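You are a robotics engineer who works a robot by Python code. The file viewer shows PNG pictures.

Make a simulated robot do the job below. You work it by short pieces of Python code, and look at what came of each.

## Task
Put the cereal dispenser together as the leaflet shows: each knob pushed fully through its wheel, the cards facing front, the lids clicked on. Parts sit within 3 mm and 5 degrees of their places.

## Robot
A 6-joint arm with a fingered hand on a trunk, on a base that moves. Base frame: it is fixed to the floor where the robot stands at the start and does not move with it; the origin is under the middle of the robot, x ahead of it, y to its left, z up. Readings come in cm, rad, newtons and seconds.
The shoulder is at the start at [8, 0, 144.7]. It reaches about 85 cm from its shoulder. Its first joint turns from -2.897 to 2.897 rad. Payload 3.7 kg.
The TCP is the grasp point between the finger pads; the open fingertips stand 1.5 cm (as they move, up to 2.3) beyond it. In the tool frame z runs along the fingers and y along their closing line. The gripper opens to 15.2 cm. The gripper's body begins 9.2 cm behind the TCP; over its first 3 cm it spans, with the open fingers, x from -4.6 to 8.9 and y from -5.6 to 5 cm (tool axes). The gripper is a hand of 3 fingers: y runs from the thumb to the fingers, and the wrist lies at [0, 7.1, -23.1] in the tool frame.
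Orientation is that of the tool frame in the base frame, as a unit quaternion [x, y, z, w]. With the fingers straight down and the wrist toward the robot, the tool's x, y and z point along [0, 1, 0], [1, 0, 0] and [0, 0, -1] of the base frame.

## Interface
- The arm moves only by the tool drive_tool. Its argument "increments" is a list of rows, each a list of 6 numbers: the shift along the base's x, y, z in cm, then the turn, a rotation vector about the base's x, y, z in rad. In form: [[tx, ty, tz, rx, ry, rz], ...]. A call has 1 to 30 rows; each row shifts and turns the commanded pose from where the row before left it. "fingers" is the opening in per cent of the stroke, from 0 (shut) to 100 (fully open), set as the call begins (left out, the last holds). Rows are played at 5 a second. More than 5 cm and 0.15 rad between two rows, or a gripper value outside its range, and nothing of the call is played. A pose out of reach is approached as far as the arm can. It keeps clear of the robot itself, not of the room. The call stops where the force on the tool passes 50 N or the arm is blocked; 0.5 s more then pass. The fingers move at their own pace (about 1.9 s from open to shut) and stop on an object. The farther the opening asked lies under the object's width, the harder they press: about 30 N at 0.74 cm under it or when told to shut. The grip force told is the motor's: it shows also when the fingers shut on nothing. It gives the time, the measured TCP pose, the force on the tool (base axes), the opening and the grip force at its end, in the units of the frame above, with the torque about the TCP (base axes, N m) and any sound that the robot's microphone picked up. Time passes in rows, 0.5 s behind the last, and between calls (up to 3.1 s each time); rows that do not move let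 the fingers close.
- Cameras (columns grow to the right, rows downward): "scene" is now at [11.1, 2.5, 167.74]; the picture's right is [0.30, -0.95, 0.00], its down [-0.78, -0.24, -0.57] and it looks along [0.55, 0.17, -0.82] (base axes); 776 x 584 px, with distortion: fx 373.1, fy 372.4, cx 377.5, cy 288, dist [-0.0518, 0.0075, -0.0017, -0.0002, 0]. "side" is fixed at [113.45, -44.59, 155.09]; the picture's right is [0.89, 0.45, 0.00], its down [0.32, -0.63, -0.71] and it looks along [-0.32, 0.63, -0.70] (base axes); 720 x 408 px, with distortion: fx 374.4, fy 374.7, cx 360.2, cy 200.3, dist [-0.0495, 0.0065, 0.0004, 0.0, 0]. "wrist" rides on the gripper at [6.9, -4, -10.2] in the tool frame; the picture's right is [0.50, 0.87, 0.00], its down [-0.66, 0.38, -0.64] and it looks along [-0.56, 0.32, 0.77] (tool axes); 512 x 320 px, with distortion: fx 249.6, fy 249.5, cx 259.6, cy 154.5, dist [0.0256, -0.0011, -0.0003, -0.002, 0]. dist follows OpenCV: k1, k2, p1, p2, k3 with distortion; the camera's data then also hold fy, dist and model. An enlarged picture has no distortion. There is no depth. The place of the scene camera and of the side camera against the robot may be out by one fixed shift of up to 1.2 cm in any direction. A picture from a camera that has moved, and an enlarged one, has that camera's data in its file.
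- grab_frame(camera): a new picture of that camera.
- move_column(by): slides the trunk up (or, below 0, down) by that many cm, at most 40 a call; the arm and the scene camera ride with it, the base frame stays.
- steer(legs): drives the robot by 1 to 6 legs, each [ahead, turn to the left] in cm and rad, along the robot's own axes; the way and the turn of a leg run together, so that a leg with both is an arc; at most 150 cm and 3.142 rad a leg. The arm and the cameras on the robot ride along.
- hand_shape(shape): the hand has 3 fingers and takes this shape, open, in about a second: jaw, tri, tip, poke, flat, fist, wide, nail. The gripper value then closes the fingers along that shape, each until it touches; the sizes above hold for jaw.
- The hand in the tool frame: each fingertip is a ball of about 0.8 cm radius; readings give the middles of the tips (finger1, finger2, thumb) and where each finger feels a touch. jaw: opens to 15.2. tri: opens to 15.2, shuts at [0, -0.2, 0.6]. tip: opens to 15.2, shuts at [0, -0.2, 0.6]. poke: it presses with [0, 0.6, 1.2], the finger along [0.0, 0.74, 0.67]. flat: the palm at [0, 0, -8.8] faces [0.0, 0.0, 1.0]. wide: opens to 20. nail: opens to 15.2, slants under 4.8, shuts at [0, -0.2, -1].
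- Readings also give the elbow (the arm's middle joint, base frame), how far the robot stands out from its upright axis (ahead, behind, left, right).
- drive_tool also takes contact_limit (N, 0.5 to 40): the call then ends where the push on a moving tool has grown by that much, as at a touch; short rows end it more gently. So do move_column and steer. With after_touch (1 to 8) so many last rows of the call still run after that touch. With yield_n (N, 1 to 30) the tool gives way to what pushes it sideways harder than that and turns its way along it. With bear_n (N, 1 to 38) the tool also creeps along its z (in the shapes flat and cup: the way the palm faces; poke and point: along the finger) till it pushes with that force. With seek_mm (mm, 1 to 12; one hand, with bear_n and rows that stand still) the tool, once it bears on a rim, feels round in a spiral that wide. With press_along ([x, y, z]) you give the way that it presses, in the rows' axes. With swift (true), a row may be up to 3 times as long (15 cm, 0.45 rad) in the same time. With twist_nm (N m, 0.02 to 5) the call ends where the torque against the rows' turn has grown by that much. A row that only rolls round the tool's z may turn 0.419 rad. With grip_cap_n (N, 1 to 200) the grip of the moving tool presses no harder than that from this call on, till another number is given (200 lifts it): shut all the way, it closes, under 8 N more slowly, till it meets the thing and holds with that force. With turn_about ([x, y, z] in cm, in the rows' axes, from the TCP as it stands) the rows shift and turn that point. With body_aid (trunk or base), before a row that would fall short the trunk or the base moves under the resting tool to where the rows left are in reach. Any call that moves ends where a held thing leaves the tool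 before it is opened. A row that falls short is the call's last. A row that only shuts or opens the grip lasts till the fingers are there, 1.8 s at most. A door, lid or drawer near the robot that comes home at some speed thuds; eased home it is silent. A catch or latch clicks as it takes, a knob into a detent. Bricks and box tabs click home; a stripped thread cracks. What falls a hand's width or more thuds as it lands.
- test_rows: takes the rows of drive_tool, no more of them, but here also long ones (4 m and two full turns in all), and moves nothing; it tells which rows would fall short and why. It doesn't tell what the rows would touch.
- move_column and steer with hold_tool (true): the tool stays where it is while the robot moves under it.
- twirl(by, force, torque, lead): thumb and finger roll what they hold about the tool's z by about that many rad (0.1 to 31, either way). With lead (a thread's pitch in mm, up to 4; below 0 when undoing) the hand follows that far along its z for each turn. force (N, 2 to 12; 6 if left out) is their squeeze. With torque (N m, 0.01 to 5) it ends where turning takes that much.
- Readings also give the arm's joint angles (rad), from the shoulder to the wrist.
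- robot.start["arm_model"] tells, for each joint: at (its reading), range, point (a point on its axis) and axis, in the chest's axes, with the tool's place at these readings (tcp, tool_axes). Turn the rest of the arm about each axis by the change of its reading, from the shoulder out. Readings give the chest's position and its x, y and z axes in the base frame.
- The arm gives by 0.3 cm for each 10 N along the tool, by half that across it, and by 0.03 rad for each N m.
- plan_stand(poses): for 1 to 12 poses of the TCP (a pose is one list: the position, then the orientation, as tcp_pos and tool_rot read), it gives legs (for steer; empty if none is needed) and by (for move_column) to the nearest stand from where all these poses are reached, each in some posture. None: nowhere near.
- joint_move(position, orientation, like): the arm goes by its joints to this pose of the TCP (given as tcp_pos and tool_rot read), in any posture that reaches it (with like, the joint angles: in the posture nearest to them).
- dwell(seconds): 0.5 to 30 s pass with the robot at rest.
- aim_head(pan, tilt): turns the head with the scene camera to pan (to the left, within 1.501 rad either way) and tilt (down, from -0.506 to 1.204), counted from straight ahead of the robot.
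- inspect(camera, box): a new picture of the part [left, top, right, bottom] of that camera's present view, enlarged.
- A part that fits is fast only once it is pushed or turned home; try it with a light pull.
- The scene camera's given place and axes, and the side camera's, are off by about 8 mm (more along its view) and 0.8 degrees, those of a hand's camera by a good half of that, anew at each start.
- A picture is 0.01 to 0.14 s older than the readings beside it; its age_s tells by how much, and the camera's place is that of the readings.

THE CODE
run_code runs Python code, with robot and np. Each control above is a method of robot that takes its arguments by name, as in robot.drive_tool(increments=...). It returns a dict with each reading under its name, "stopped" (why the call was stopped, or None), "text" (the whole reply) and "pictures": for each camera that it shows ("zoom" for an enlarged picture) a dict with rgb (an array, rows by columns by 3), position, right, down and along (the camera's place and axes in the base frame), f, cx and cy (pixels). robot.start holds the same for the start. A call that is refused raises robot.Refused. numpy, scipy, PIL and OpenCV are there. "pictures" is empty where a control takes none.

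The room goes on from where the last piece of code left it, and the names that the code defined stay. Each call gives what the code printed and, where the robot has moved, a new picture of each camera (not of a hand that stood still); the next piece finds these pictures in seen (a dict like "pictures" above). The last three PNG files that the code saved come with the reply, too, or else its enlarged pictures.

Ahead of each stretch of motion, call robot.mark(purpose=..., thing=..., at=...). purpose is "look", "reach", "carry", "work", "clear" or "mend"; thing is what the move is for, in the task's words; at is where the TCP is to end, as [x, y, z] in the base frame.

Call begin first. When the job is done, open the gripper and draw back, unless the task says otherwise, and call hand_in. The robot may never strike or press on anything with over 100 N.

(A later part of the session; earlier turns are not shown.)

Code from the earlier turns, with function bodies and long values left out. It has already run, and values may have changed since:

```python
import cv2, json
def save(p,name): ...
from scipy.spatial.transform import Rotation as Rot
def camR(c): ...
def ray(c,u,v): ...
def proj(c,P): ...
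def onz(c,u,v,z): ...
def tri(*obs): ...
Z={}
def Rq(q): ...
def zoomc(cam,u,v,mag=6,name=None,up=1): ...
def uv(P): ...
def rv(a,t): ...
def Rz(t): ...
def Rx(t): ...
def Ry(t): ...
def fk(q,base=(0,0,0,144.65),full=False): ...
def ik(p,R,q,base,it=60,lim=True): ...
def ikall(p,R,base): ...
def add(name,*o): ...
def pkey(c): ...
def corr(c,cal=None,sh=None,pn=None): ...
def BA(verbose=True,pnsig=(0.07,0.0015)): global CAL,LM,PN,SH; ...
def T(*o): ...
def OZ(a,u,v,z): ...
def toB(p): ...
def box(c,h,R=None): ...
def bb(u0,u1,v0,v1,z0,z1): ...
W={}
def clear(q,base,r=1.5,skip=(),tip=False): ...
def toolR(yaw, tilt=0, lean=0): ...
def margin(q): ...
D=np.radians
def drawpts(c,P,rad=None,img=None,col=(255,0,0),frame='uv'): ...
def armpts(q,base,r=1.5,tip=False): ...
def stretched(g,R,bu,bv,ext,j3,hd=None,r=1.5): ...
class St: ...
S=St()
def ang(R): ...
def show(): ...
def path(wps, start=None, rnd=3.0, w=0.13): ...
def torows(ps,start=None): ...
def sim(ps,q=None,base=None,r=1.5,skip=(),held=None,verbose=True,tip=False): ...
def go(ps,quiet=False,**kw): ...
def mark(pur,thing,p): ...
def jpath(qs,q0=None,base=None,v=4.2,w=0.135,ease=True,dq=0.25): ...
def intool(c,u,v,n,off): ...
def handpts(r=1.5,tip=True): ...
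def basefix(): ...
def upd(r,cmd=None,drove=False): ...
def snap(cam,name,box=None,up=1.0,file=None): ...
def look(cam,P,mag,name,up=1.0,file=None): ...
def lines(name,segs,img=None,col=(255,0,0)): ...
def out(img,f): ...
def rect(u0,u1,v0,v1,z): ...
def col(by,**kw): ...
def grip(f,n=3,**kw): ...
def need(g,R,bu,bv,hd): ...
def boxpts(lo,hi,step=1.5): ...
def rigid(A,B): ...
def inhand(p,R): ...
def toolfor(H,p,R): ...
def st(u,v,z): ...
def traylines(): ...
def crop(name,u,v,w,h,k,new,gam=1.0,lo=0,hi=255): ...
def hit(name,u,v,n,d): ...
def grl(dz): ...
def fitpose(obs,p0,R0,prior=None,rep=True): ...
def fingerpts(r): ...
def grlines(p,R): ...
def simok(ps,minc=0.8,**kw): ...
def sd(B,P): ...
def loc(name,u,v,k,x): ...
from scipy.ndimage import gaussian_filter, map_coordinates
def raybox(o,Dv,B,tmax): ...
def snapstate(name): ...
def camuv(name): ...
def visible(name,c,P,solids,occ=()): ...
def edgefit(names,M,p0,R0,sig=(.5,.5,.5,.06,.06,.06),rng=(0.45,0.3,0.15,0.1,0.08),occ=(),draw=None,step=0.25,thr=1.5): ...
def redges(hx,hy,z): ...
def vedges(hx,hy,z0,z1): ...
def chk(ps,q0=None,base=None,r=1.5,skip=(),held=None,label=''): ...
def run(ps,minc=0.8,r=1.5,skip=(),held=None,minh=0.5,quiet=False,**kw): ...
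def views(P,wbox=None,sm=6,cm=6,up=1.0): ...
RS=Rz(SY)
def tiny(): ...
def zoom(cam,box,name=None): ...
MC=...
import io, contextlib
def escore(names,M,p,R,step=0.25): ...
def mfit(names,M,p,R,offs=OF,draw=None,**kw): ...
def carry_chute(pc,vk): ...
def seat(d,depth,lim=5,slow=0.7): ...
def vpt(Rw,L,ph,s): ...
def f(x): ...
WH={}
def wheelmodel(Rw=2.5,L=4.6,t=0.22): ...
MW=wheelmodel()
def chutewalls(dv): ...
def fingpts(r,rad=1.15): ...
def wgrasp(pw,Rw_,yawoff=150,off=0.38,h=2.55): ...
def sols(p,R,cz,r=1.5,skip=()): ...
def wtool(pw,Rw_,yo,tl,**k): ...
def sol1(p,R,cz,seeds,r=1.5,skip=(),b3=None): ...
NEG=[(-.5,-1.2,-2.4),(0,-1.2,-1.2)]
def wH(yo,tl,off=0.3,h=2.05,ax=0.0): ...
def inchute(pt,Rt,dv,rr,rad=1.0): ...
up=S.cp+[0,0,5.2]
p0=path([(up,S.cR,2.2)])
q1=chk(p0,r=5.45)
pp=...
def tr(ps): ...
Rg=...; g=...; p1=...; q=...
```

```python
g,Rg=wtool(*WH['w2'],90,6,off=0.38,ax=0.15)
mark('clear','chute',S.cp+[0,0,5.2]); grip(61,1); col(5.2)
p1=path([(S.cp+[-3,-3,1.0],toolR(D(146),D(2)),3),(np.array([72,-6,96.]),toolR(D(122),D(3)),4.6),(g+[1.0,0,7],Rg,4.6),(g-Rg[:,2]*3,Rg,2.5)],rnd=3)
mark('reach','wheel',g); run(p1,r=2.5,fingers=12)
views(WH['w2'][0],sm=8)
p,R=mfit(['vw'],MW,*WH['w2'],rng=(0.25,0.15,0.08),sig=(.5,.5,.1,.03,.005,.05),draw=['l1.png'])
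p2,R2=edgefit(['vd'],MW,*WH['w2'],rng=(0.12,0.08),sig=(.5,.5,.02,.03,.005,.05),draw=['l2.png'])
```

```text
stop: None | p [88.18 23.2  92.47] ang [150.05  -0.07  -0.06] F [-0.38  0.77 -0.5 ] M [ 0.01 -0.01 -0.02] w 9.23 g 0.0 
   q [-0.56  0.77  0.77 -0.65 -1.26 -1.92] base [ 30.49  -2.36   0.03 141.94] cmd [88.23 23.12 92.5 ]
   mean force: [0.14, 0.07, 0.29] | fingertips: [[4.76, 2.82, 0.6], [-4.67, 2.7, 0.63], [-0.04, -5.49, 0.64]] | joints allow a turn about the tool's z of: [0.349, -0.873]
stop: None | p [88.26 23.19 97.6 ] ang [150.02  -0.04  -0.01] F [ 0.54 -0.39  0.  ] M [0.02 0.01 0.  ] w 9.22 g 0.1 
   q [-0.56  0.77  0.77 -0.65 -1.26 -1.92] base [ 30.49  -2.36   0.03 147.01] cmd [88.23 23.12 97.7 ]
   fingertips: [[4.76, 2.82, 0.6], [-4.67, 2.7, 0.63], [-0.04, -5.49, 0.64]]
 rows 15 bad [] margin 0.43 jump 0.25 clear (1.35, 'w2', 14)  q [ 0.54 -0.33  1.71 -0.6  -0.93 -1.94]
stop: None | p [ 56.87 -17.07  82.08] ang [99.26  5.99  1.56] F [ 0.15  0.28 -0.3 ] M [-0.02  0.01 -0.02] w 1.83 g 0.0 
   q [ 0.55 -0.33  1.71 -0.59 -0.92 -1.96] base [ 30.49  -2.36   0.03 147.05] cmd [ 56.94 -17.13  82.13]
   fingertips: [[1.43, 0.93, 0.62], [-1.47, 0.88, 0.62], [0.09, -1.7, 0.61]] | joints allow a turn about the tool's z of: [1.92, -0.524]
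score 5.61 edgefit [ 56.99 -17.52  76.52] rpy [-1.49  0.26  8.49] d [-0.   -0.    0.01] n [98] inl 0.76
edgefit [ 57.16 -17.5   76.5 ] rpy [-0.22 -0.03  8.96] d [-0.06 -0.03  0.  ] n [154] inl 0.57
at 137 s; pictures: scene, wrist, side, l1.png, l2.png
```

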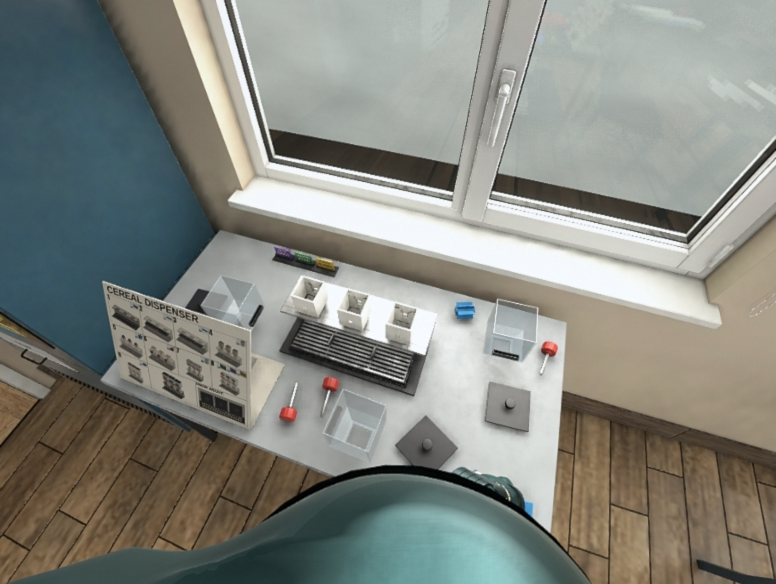

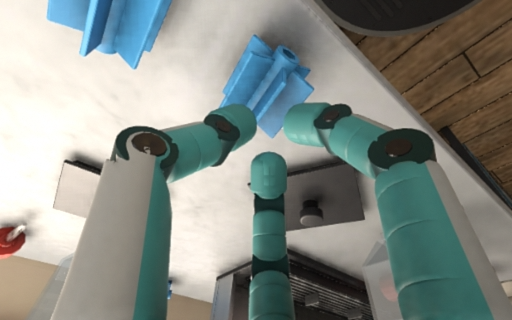

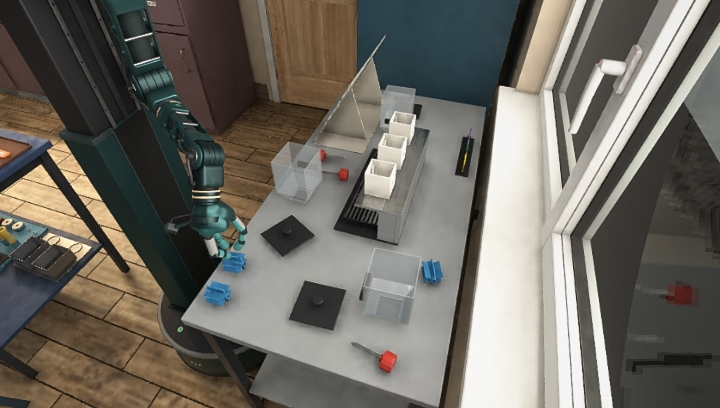

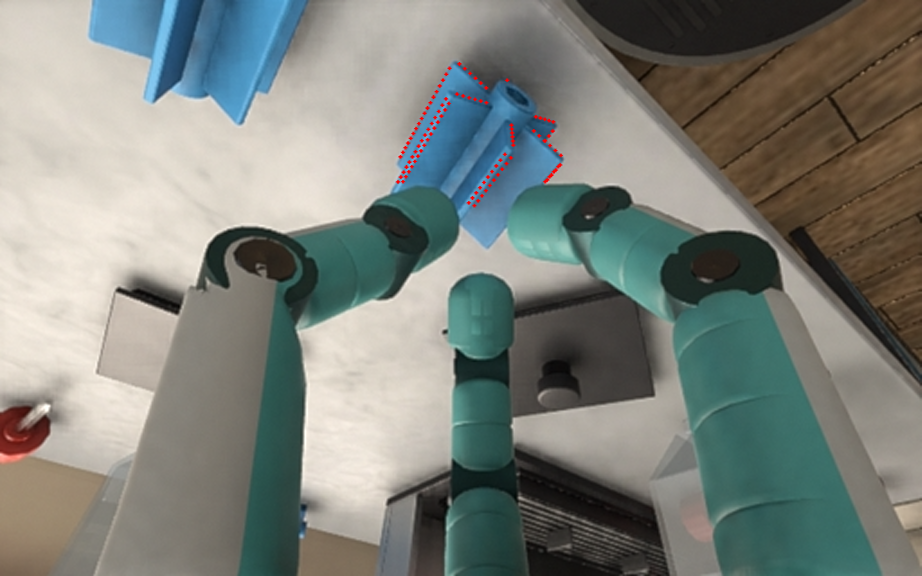

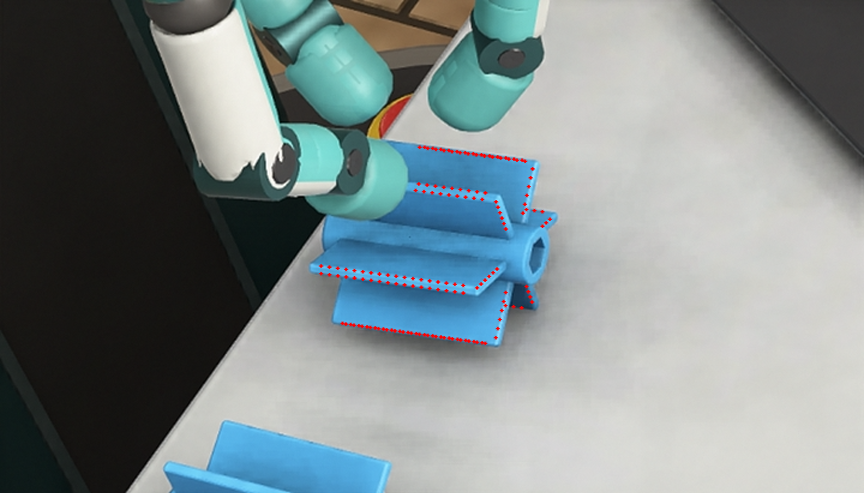

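```python
WH['w2']=(np.array([57.05,-17.52,76.5]),Rz(D(8.8)))
g,Rg=wtool(*WH['w2'],90,6,off=0.38,ax=0.15,h=2.0)
r=go(path([(g-Rg[:,2]*1.5,Rg,0.5),(g,Rg,0.45)],rnd=0.3),contact_limit=4)
if not r['stopped']: grip(0,2,grip_cap_n=15)
views(WH['w2'][0],sm=8)
p,R=mfit(['vw'],MW,*WH['w2'],rng=(0.25,0.15,0.08),sig=(.5,.5,.3,.2,.1,.1),draw=['l1.png'])
p2,R2=mfit(['vd'],MW,*WH['w2'],rng=(0.2,0.12,0.08),sig=(.5,.5,.05,.2,.1,.1),draw=['l2.png'])
```

```text
stop: None | p [ 57.05 -17.11  79.13] ang [98.86  6.14  1.35] F [-0.68  0.21  3.1 ] M [-0.03  0.05  0.05] w 1.83 g 0.1 
   q [ 0.54 -0.29  1.56 -0.65 -0.84 -1.86] base [ 30.49  -2.36   0.03 147.02] cmd [ 57.08 -17.13  79.1 ]
   fingertips: [[1.38, 0.82, 0.53], [-1.47, 0.88, 0.62], [-0.01, -1.63, 0.56]] | touch: [[1.01, 1.2, 1.5], -, [0.56, -1.82, 1.46]] | joints allow a turn about the tool's z of: [5.411, -0.349]
stop: None | p [ 57.07 -17.15  79.09] ang [98.75  6.09  1.34] F [ 0.12 -0.53 -0.2 ] M [-0.01  0.    0.03] w 0.37 g 5.1 
   q [ 0.54 -0.29  1.56 -0.65 -0.84 -1.86] base [ 30.49  -2.36   0.03 147.01] cmd [ 57.08 -17.13  79.1 ]
   mean force: [0.01, 0.02, 1.18] | fingertips: [[1.12, 0.57, 0.61], [-0.96, 0.5, 0.8], [-0.06, -1.2, 0.64]] | touch: [[1.12, -0.13, 0.71], [-0.93, -0.2, 0.76], [-0.07, -0.56, 0.71]] | joints allow a turn about the tool's z of: [5.411, -0.349]
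score 6.14 edgefit [ 56.99 -17.53  76.47] rpy [-2.52 -0.64  8.78] d [-0.01 -0.01  0.03] n [70] inl 0.79
score 8.04 edgefit [ 57.23 -17.4   76.5 ] rpy [-2.65 -1.17  8.46] d [ 0. -0.  0.] n [95] inl 0.88
at 140 s; pictures: scene, wrist, side, l1.png, l2.png
```

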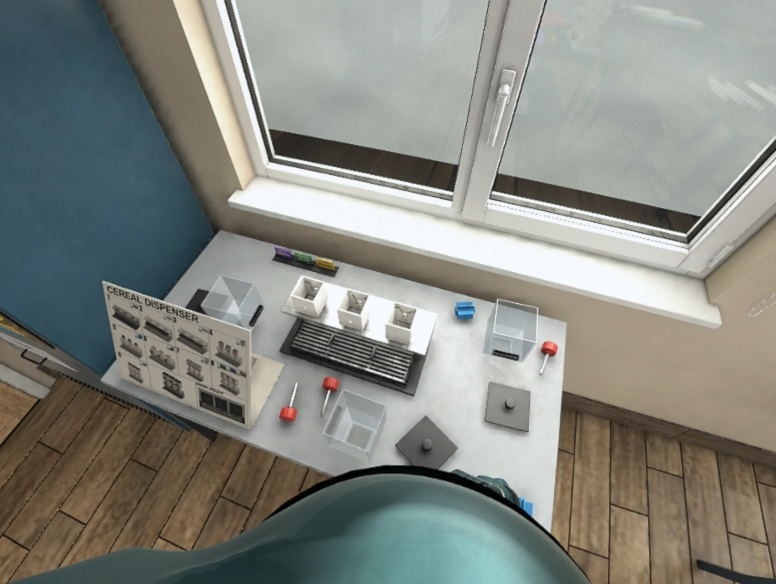

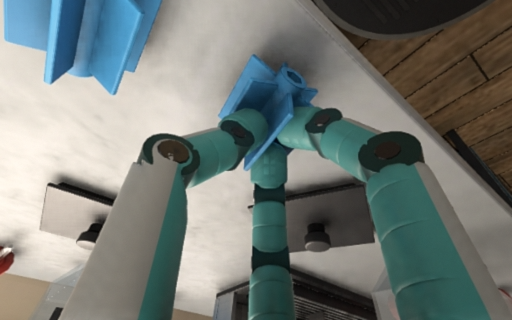

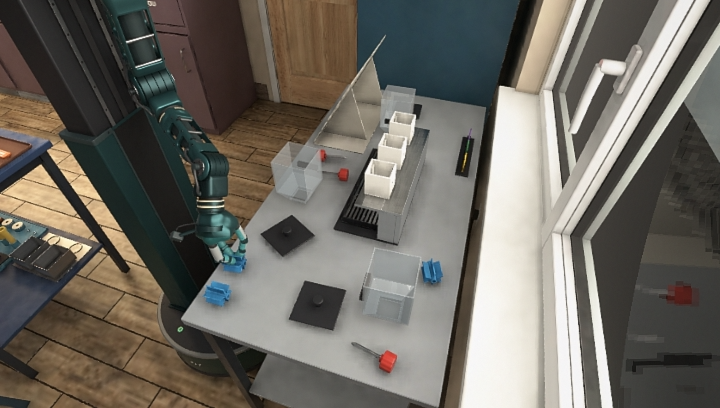

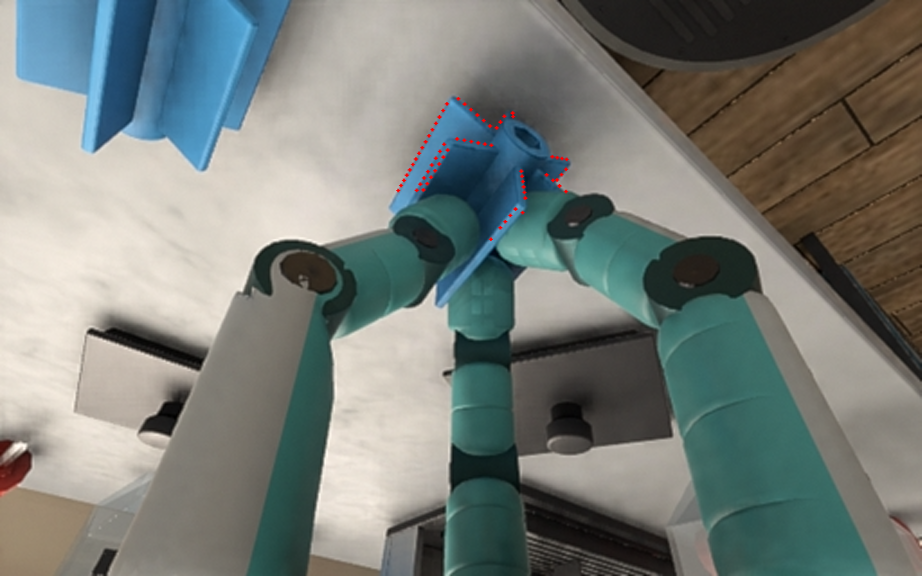

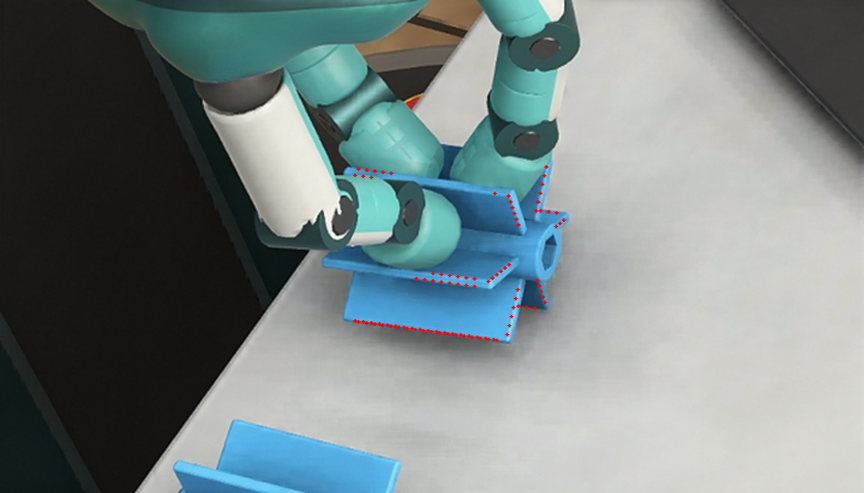

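```python
Hw=inhand(p,R); WP=np.array([Rx(D(60*k))@[x_,0,2.5] for k in range(6) for x_ in(-2.3,0,2.3)]+[[-2.88,0,-.7],[2.88,0,-.7]])
W.pop('w2')
def wpath(Hw,dv,mid):
    return path([(S.cp+[0,0,6],S.cR,2.5)]+mid+[(*toolfor(Hw,st(-4,dv-3,97.8),RS),3.5),(*toolfor(Hw,st(0,dv,97.2),RS),2)],rnd=3)
pc=wpath(Hw,-12.5,[(np.array([71,-6.5,95.]),toolR(D(104),D(8)),4.5)])
chk(pc,r=1.2,held=Hw[0]+WP@Hw[1].T); print(tr(pc), ang(pc[-1][1]))
if chk.ok:
    mark('carry','wheel',toolfor(Hw,st(0,-12.5,91.5),RS)[0]); run(pc,r=1.2,held=Hw[0]+WP@Hw[1].T,minh=0.4)
    views(st(0,-12.5,95),sm=7,cm=8)
    p,R=mfit(['vw'],MW,S.p+S.R@Hw[0],S.R@Hw[1],rng=(0.15,0.1,0.07),sig=(.2,.2,.2,.1,.1,.1),draw=['l1.png']); print('pred',S.p+S.R@Hw[0])
    out(Z['vd']['rgb'],'l2.png'); out(Z['vs']['rgb'],'l3.png')
```

```text
rows 17 bad [] margin 0.08 jump 0.15 clear (4.04, 'w3', 0) ('held', (0.6, 'P3', 16)) q [-0.34  0.7   1.   -0.65 -1.83 -1.29]
every row is in reach [89.74  5.6   2.9 ]
 rows 17 bad [] margin 0.08 jump 0.15 clear (4.04, 'w3', 0) ('held', (0.6, 'P3', 16)) q [-0.34  0.7   1.   -0.65 -1.83 -1.29]
stop: None | p [88.43 10.49 99.73] ang [89.69  5.49  3.32] F [0.43 0.13 0.7 ] M [0.   0.   0.02] w 0.16 g 15.0 
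   q [-0.34  0.7   0.99 -0.65 -1.82 -1.29] base [ 30.49  -2.36   0.03 147.02] cmd [88.36 10.47 99.84]
   fingertips: [[0.69, 0.4, 0.39], [-0.57, 0.37, 0.5], [0.07, -0.97, 0.73]] | touch: [[0.55, -0.05, 0.51], [-0.35, -0.08, 0.56], [-0.01, -0.58, 0.66]] | joints allow a turn about the tool's z of: [1.745, -1.571]
score 6.09 edgefit [88.33 10.45 97.09] rpy [ 2.16 -2.2  -1.67] d [ 0.    0.   -0.01] n [55] inl 0.76
pred [88.26 10.26 97.09]
at 144 s; pictures: scene, wrist, side, l1.png, l2.png, l3.png
```

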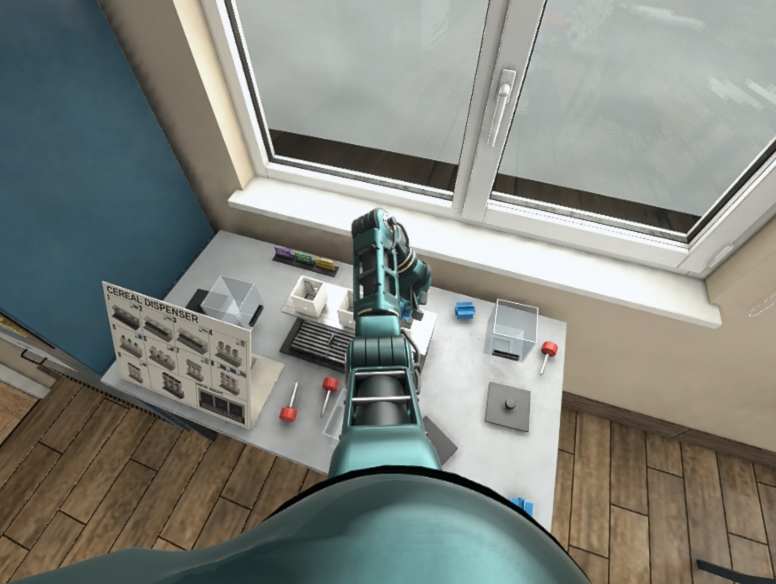

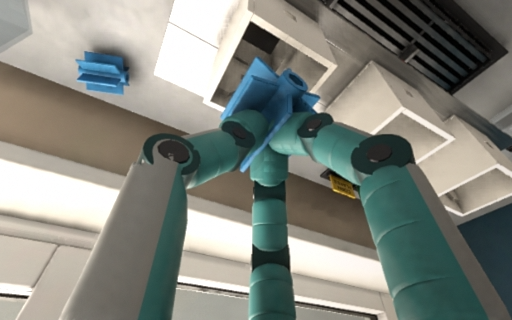

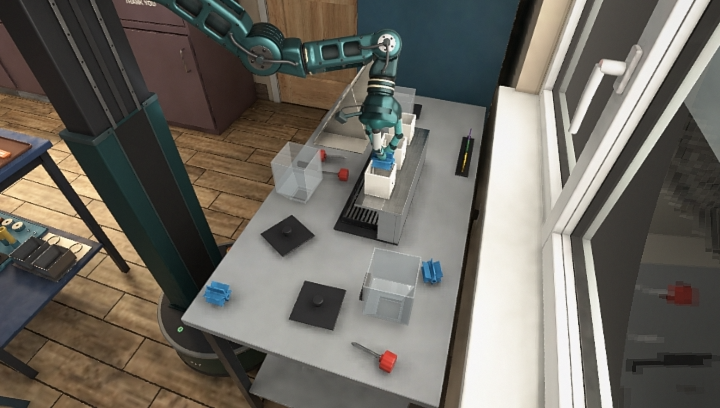

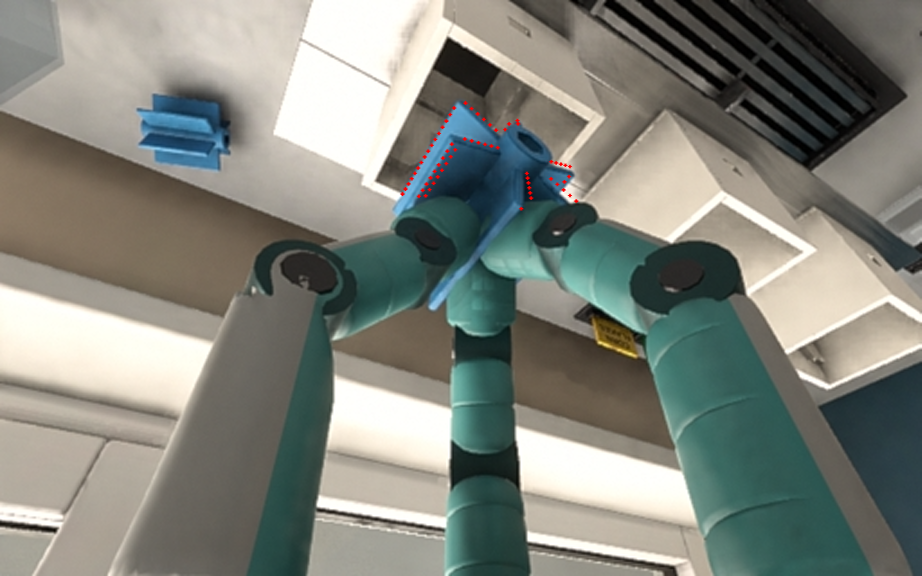

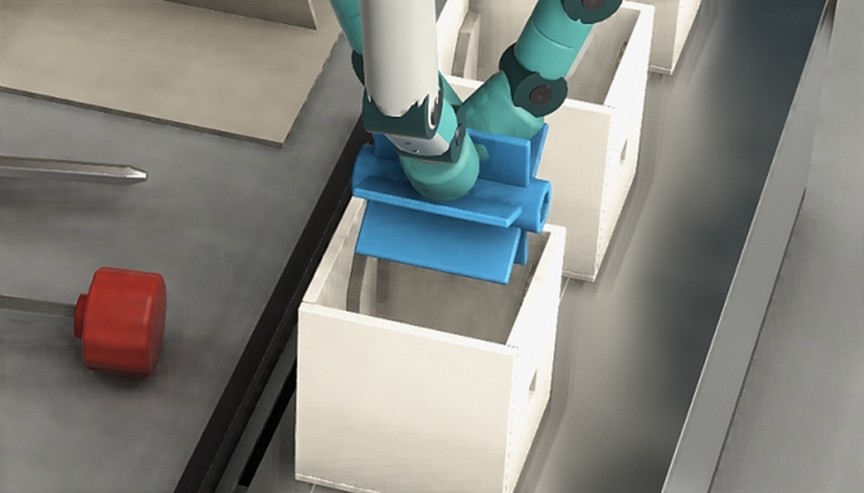

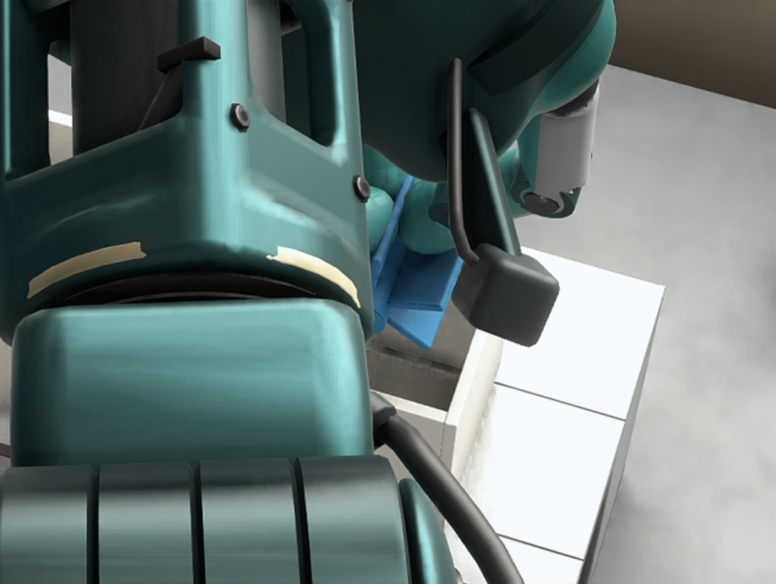

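```python
_vis0=visible
def visible(name,c,P,solids,occ=()):
    z=Z[name]
    if 'mask' in z:
        s_=z.pop('st',None); v_=_vis0(name,c,P,solids,occ)
        if s_ is not None: z['st']=s_
        px=np.round(proj(c,P)).astype(int); m=z['mask']; ins=(px[:,0]>=0)&(px[:,0]<m.shape[1])&(px[:,1]>=0)&(px[:,1]<m.shape[0])
        o=np.zeros(len(P),bool); o[ins]=m[px[ins,1],px[ins,0]]; return v_&o
    return _vis0(name,c,P,solids,occ)
def cmask(name,kind,k=5):
    a_=gaussian_filter(Z[name]['rgb'].astype(np.float32),(1,1,0)); r_,g_,b_=a_[...,0],a_[...,1],a_[...,2]
    blue=(b_>r_+35)&(b_>g_*1.15); teal=(g_>r_*1.25)&(g_>r_+12)&(b_<g_*1.08); red=(r_>g_*1.7)&(r_>g_+40)
    ker=np.ones((2*k+1,2*k+1),np.uint8); dil=lambda m:cv2.dilate(cv2.morphologyEx(m.astype(np.uint8),cv2.MORPH_OPEN,np.ones((3,3),np.uint8)),ker)>0
    Z[name]['mask']={'blue':dil(blue)&~dil(teal),'notblue':~dil(blue)&~dil(teal),'red':dil(red)&~dil(teal),'notteal':~dil(teal)}[kind]
def wfit(p0,R0,dv,both=True):
    for n in('vw','vd'): cmask(n,'blue')
    pw,Rw_=mfit(['vw'],MW,p0,R0,rng=(0.12,0.08,0.06),sig=(.2,.2,.2,.1,.1,.1),draw=['l1.png'])
    pd,Rd=edgefit(['vd'],MW,pw,Rw_,rng=(0.2,0.12,0.08),sig=(.3,.3,.02,.05,.05,.05),draw=['l2.png'])
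    for n in('vw','vd'): Z[n].pop('mask')
    cw,Rc=edgefit(['vw'],MC,st(0,dv,94.1),RS,rng=(0.2,0.12,0.08),sig=(.3,.3,.1,.01,.01,.03),draw=['l3.png'])
    cd,Rcd=edgefit(['vd'],MC,st(0,dv,94.1),RS,rng=(0.2,0.12,0.08),sig=(.3,.3,.02,.01,.01,.03))
    print('wheel-chute wrist',pw-cw,'side',pd-cd,'pose err',S.p-S.cp); return pw,Rw_,cw,Rc
pw,Rw_,cw,Rc=wfit(p,R,-12.5)
```

```text
score 7.27 edgefit [88.58 10.5  96.85] rpy [ 2.09 -1.92 -1.76] d [ 0.01  0.01 -0.03] n [59] inl 0.81
edgefit [88.56 10.79 96.85] rpy [ 5.37  0.02 -0.38] d [-0.02  0.29  0.  ] n [113] inl 0.80
edgefit [88.12 10.22 94.13] rpy [-0.02  0.16 -0.05] d [-0.07  0.    0.03] n [209] inl 0.82
edgefit [88.21 10.21 94.11] rpy [-0.68 -0.47 -0.54] d [ 0.02 -0.01  0.01] n [266] inl 0.58
wheel-chute wrist [0.46 0.27 2.72] side [0.35 0.57 2.75] pose err [ 0.07  0.02 -0.11]
at 144 s; pictures: l1.png, l2.png, l3.png
```

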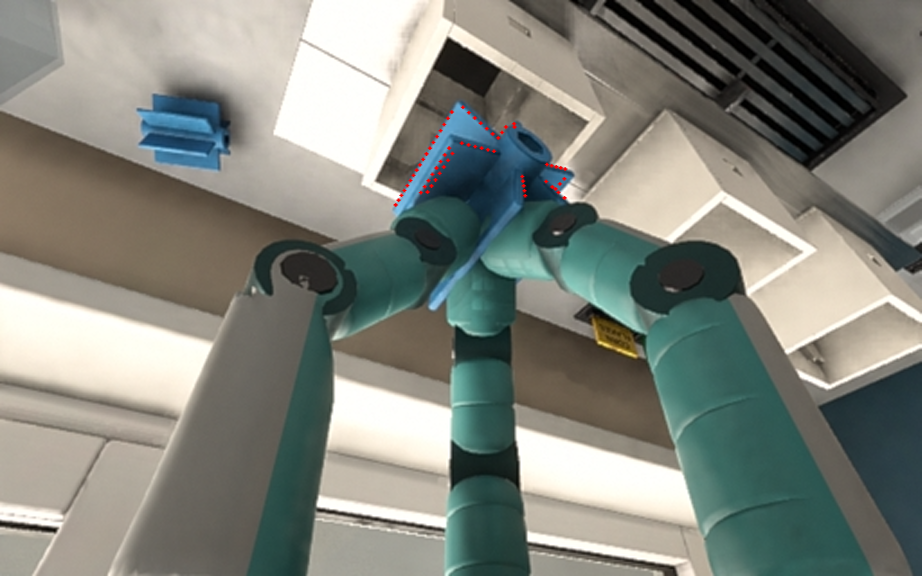

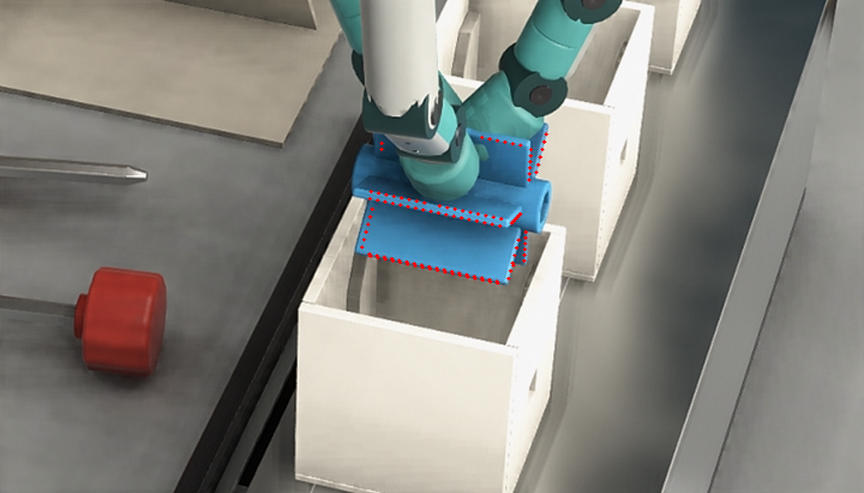

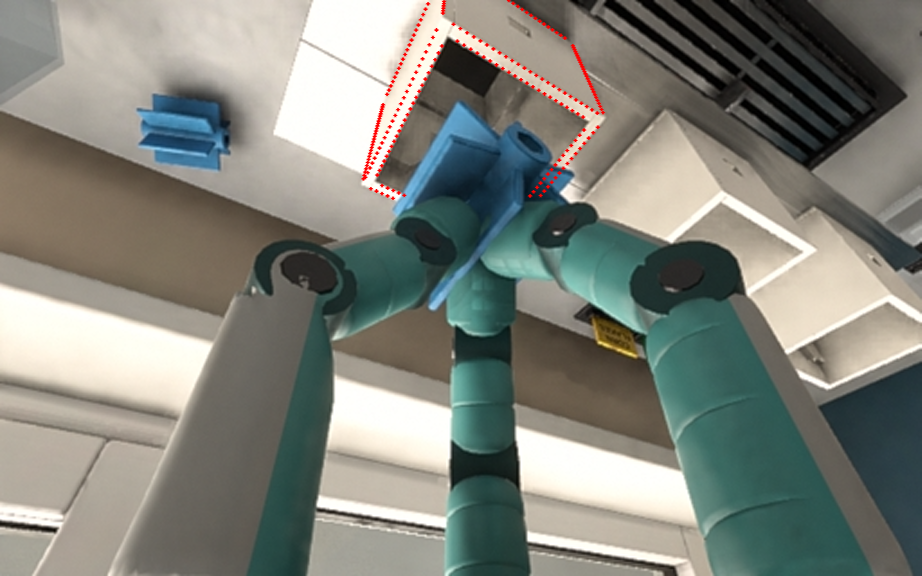

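```python
snap('wrist','cw',[195,40,355,180],up=1.6); out(Z['cw']['rgb'],'l1.png')
out(crop('vd',455,215,300,200,3,'cd'),'l2.png'); print(Z['cw']['rgb'].shape)
```

```text
(512, 819, 3)
at 144 s; pictures: l1.png, l2.png
```

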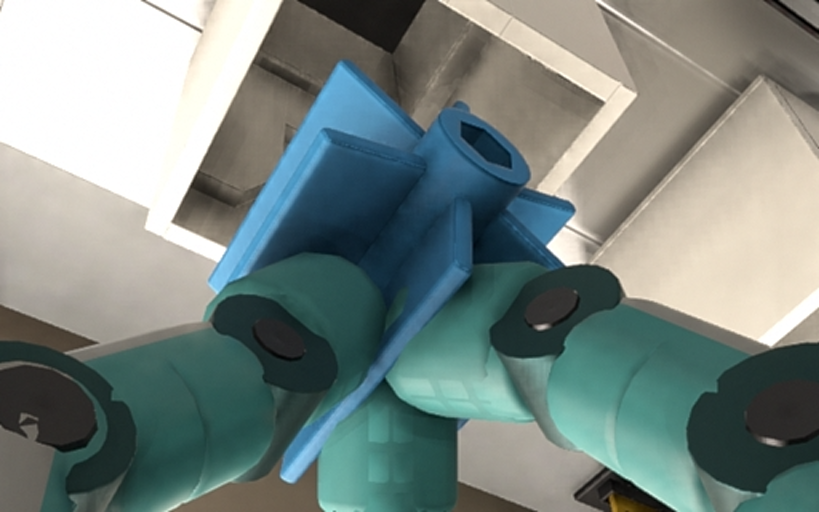

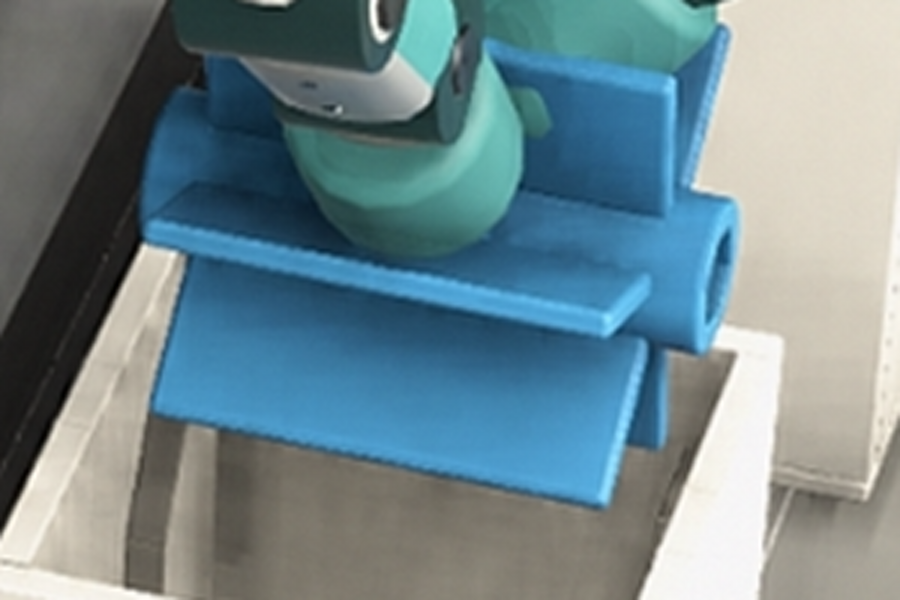

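```python
def wobs(view,L_,Lv=4.7,Rw=2.5,Hh=5.76):
    return [(view,a_,b_,(np.array([s_*Hh/2,0,0]) if ph is None else vpt(Rw,Lv,ph,s_))) for ph,s_,a_,b_ in L_]
ow=[(0,-1,463,271),(0,1,288,477),(60,-1,328,133),(120,-1,344,63),(120,1,213,284),(-120,-1,572,209),(180,-1,460,104),(None,-1,485,145)]
od=[(0,1,671,79),(60,-1,146,233),(60,1,607,324),(120,-1,154,410),(120,1,606,502),(180,1,664,444),(-60,1,725,29),(None,1,717,274)]
for Lv in(4.6,4.7,4.8):
    print(Lv); a1=fitpose(wobs('cw',ow,Lv),pw,Rw_); a2=fitpose(wobs('cw',ow,Lv)+wobs('cd',od,Lv),pw,Rw_)
tiny()
```

```text
4.6
fit [88.49 10.4  97.12] rpy [ 6.75 -1.31 -1.58] res [2.2 1.3 3.1 0.5 5.2 1.3 3.  1.6]
fit [88.54 10.47 97.14] rpy [ 6.15 -1.61 -0.93] res [3.6 8.8 9.2 5.9 1.6 1.8 5.6 3.8 9.  6.8 5.2 7.6 6.  8.2 7.3 2.7]
4.7
fit [88.56 10.44 97.04] rpy [ 6.76 -1.23 -1.35] res [4.  1.9 2.  0.8 2.4 2.1 2.8 1.6]
fit [88.55 10.45 97.17] rpy [ 6.29 -1.64 -1.04] res [3.7 9.5 6.5 3.4 4.  0.2 4.4 4.6 4.7 1.7 0.7 3.5 1.5 3.4 2.1 2. ]
4.8
fit [88.64 10.49 96.92] rpy [ 6.68 -0.91 -1.16] res [5.  2.2 1.8 1.8 0.6 3.9 3.1 4.2]
fit [88.53 10.42 97.2 ] rpy [ 6.35 -1.6  -1.03] res [ 5.4 11.2  2.7  0.3  6.6  2.8  3.   4.1  2.9  5.7  2.8  6.3  2.2  2.1  1.4  3.2]
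at 144 s; pictures: t.png
```

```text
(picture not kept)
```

```python
def lower_wheel(pw,Rw_,cw,zend=91.5,lim=3.5,Rt=None,z1=None):
    global Hw
    Hw=inhand(pw,Rw_); Rt=RS if Rt is None else Rt
    e=S.cp-S.p; e[2]=0; eR=np.eye(3)
    tp=lambda z:(toolfor(Hw,[cw[0],cw[1],z],Rt)[0]+e,toolfor(Hw,[0,0,0],Rt)[1])
    ps=path([(*tp(z1 or pw[2]-1.2),0.45),(*tp(zend),0.45)],rnd=0.2,w=0.04)
    chk(ps,r=1.0,skip=('P1','P2','P3')); t=tr(ps); print(t,ang(ps[-1][1]))
    if chk.ok and 'every' in t:
        r=go(ps,contact_limit=lim); print('wheel at',S.p+S.R@Hw[0]); return r
pw=np.array([88.53,10.43,97.1]); Rw_=Rot.from_euler('xyz',[6.5,-1.4,-1.2],degrees=True).as_matrix()
r=lower_wheel(pw,Rw_,[88.16,10.22])
views(st(0,-12.5,93),sm=9,cm=8); out(Z['vd']['rgb'],'l2.png'); snap('wrist','cw',[160,10,400,190],up=1.6,file='l1.png');
```

```text
rows 14 bad [] margin 0.19 jump 0.07 clear (5.51, 'shelf', 13)  q [-0.39  0.86  0.43 -0.71 -1.58 -1.04]
every row is in reach [90.63  4.02 -3.08]
stop: None | p [88.06 10.59 94.15] ang [90.47  4.   -2.67] F [ 0.22 -0.54 -0.2 ] M [-0.    0.04 -0.01] w 0.22 g 15.0 
   q [-0.38  0.85  0.45 -0.7  -1.58 -1.05] base [ 30.49  -2.36   0.03 147.03] cmd [88.05 10.55 94.11]
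   fingertips: [[0.69, 0.4, 0.39], [-0.57, 0.37, 0.5], [0.07, -0.97, 0.73]] | touch: [[0.47, -0.07, 0.6], [-0.44, -0.14, 0.58], [-0.06, -0.45, 0.61]] | joints allow a turn about the tool's z of: [0.0, -1.745]
wheel at [88.1  10.26 91.54]
at 147 s; pictures: scene, wrist, side, l2.png, l1.png
```

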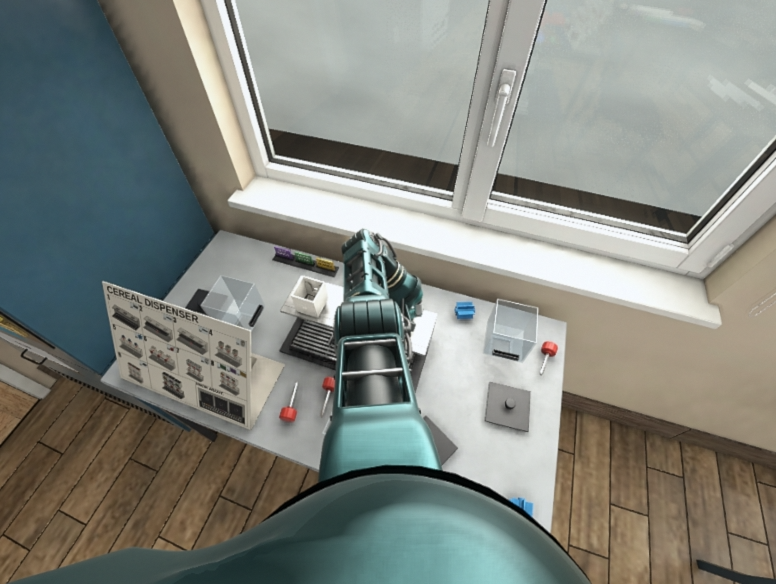

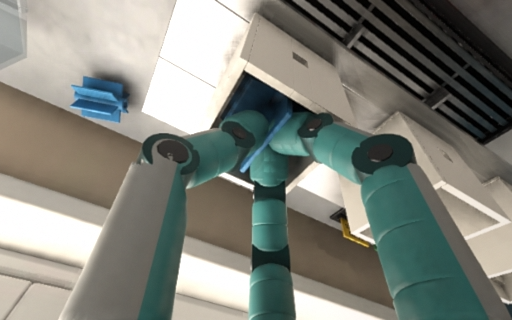

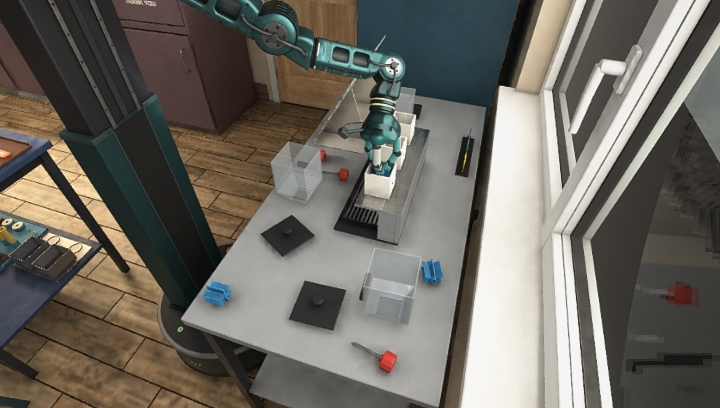

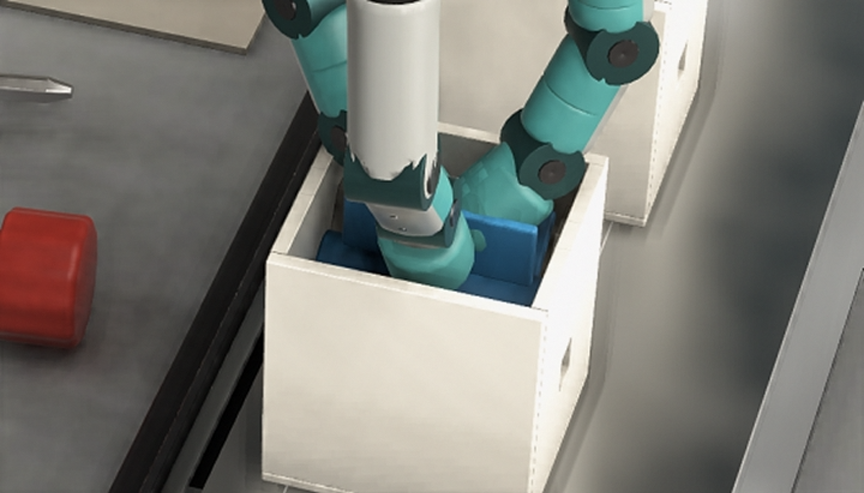

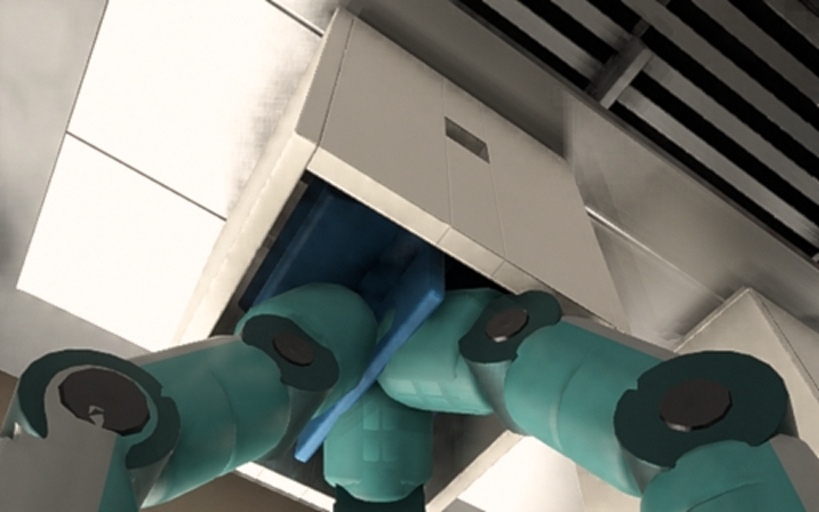

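```python
for dz in(0,0.4,0.8,1.2,1.5):
    print(dz,[inchute(S.p-[0,0,dz]+[0.07,0,0],S.R,-12.5,rr,rad=0.9) for rr in([.8,.7,.97],1.3,1.5)])
tiny()
```

```text
0 [[0.26, 0.69, 0.39], [-0.03, 0.35, 0.18], [-0.16, 0.23, 0.04]]
0.4 [[-0.03, 0.46, 0.12], [-0.31, 0.11, -0.08], [-0.44, 0.0, -0.22]]
0.8 [[-0.21, 0.25, -0.15], [-0.56, -0.12, -0.33], [-0.71, -0.23, -0.48]]
1.2 [[-0.46, 0.08, -0.31], [-0.76, -0.26, -0.58], [-0.8, -0.41, -0.74]]
1.5 [[-0.59, -0.02, -0.5], [-0.83, -0.41, -0.65], [-0.97, -0.53, -0.76]]
at 147 s; pictures: t.png
```

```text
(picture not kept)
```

```python
mark('clear','wheel',S.cp+[0,0,4]); grip(9,2)
snap('wrist','cw',[160,10,400,190],up=1.6,file='l1.png')
r=go(path([(S.cp-S.cR[:,2]*3.5,S.cR,1.3)]))
views(st(0,-12.5,92),sm=9,cm=8); out(Z['vd']['rgb'],'l2.png'); snap('wrist','cw',[160,10,400,190],up=1.6,file='l3.png');
```

```text
stop: None | p [88.15 10.56 94.3 ] ang [90.5   3.96 -2.59] F [ 1.84 -0.5   2.4 ] M [ 0.06  0.04 -0.03] w 1.41 g 0.1 
   q [-0.38  0.85  0.45 -0.7  -1.58 -1.05] base [ 30.49  -2.36   0.03 147.05] cmd [88.05 10.55 94.11]
   mean force: [0.8, -0.05, 1.13] | fingertips: [[1.05, 0.56, 0.4], [-0.98, 0.61, 0.47], [0.0, -1.48, 0.72]] | touch: [[3.32, 1.6, -0.22], [-2.69, 1.27, 0.09], -] | joints allow a turn about the tool's z of: [0.0, -1.745]
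stop: None | p [87.84 10.65 97.6 ] ang [90.53  3.92 -2.66] F [ 0.36 -0.26  0.3 ] M [-0.04 -0.    0.02] w 1.45 g 0.1 
   q [-0.39  0.76  0.77 -0.72 -1.76 -1.2 ] base [ 30.49  -2.36   0.03 147.06] cmd [87.81 10.74 97.59]
   fingertips: [[1.33, 0.86, 0.61], [-1.29, 0.69, 0.68], [-0.01, -1.48, 0.61]] | joints allow a turn about the tool's z of: [0.349, -1.571]
at 150 s; pictures: scene, wrist, side, l1.png, l2.png, l3.png
```

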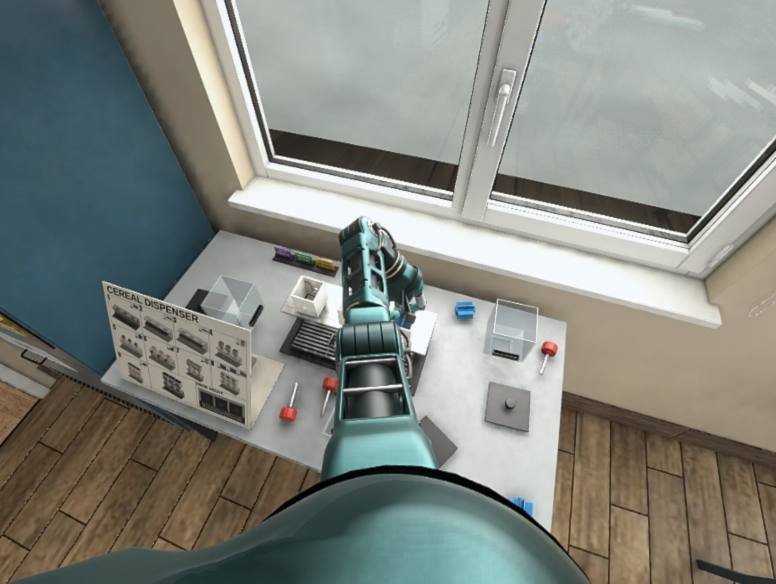

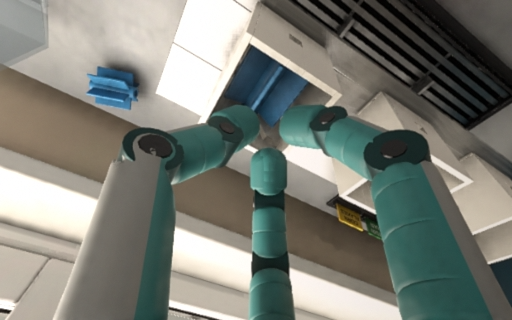

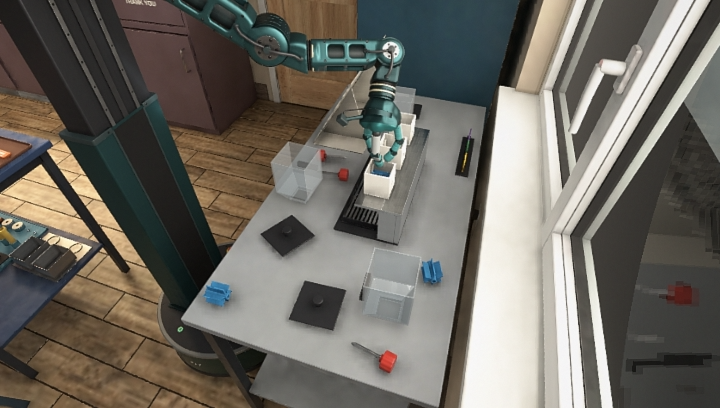

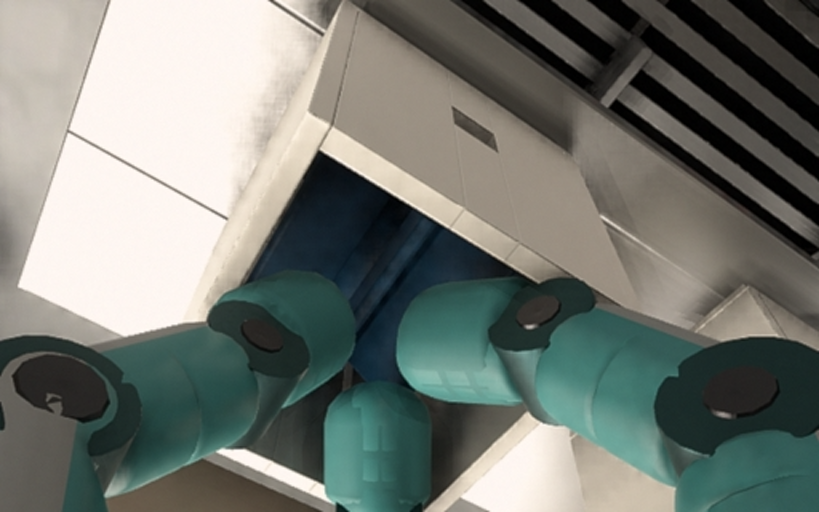

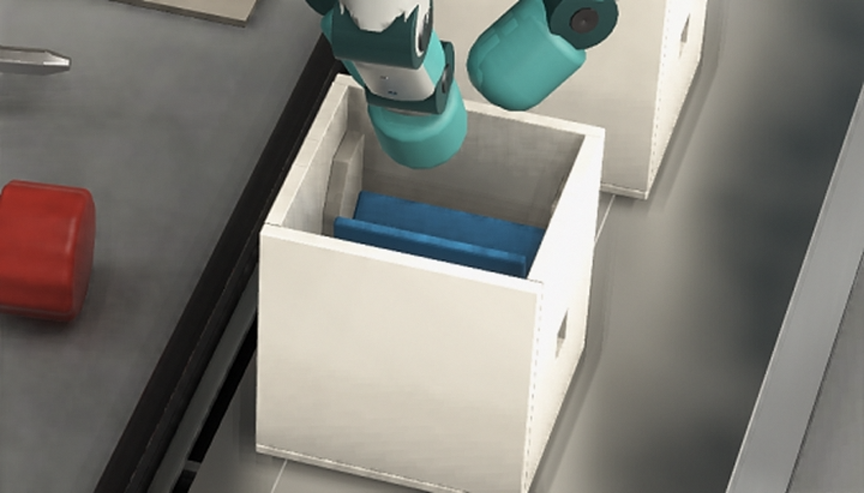

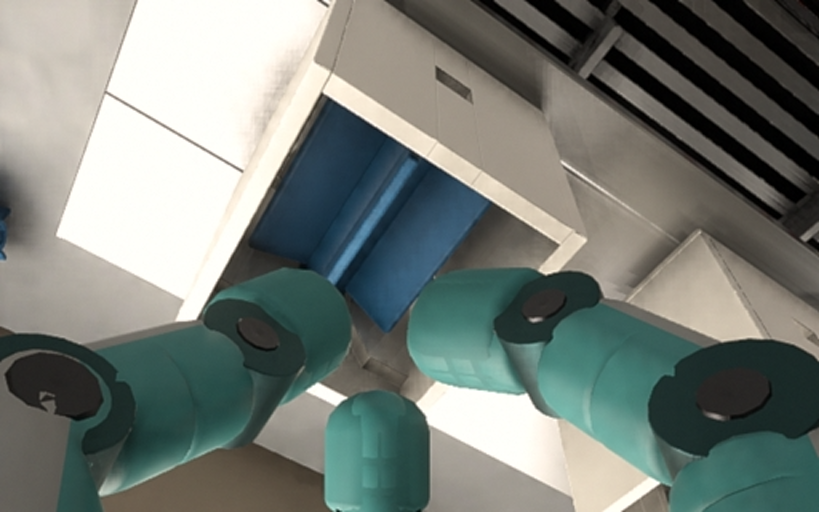

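```python
cmask('cw','blue'); cmask('vd','blue')
def seated(names,dv,draw=None,rolls=(-24,-12,0,12,24)):
    best=None; CW=chutewalls(dv)[:]
    M=dict(MW)
    for i,B in enumerate(CW): W['_c%d'%i]=B
    occ=['_c%d'%i for i in range(len(CW))]
    for ro in rolls:
        with contextlib.redirect_stdout(io.StringIO()): r_=edgefit(names,M,st(-0.05,dv,90.0),RS@Rx(D(ro)),rng=(0.25,0.15,0.08),sig=(.1,.1,.3,.2,.03,.03),occ=occ)
        sc=escore(names,M,*r_)
        if best is None or sc>best[0]: best=(sc,r_)
    r_=edgefit(names,M,*best[1],rng=(0.08,),sig=(.1,.1,.3,.2,.03,.03),occ=occ,draw=draw)
    for k in occ: W.pop(k)
    return r_
a1=fitpose([('cw',251,245,vpt(2.5,4.7,60,1)),('cw',387,331,vpt(2.5,4.7,-60,1)),('vd',337,220,vpt(2.5,4.7,0,-1)),('vd',527,258,vpt(2.5,4.7,0,1)),('vd',360,194,vpt(2.5,4.7,-60,-1))],st(0,-12.5,90),RS)
a2=seated(['cw','vd'],-12.5,['l1.png','l2.png'],rolls=(0,))
Z['vd'].pop('mask'); Z['cw'].pop('mask')
edgefit(['vw','vd'],MC,st(0,-12.5,94.1),RS,rng=(0.2,0.12,0.08),sig=(.3,.3,.1,.02,.02,.03));
```

```text
fit [88.03 10.21 89.96] rpy [ 5.37  2.25 -0.19] res [2.2 1.5 0.9 7.9 0.4]
edgefit [87.99 10.19 90.2 ] rpy [ 3.62 -0.4  -0.56] d [-0.  0. -0.] n [37, 53] inl 0.61
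edgefit [88.12 10.14 94.26] rpy [ 0.12 -0.29 -0.6 ] d [-0.07 -0.08  0.16] n [163, 252] inl 0.65
at 150 s; pictures: l1.png, l2.png
```

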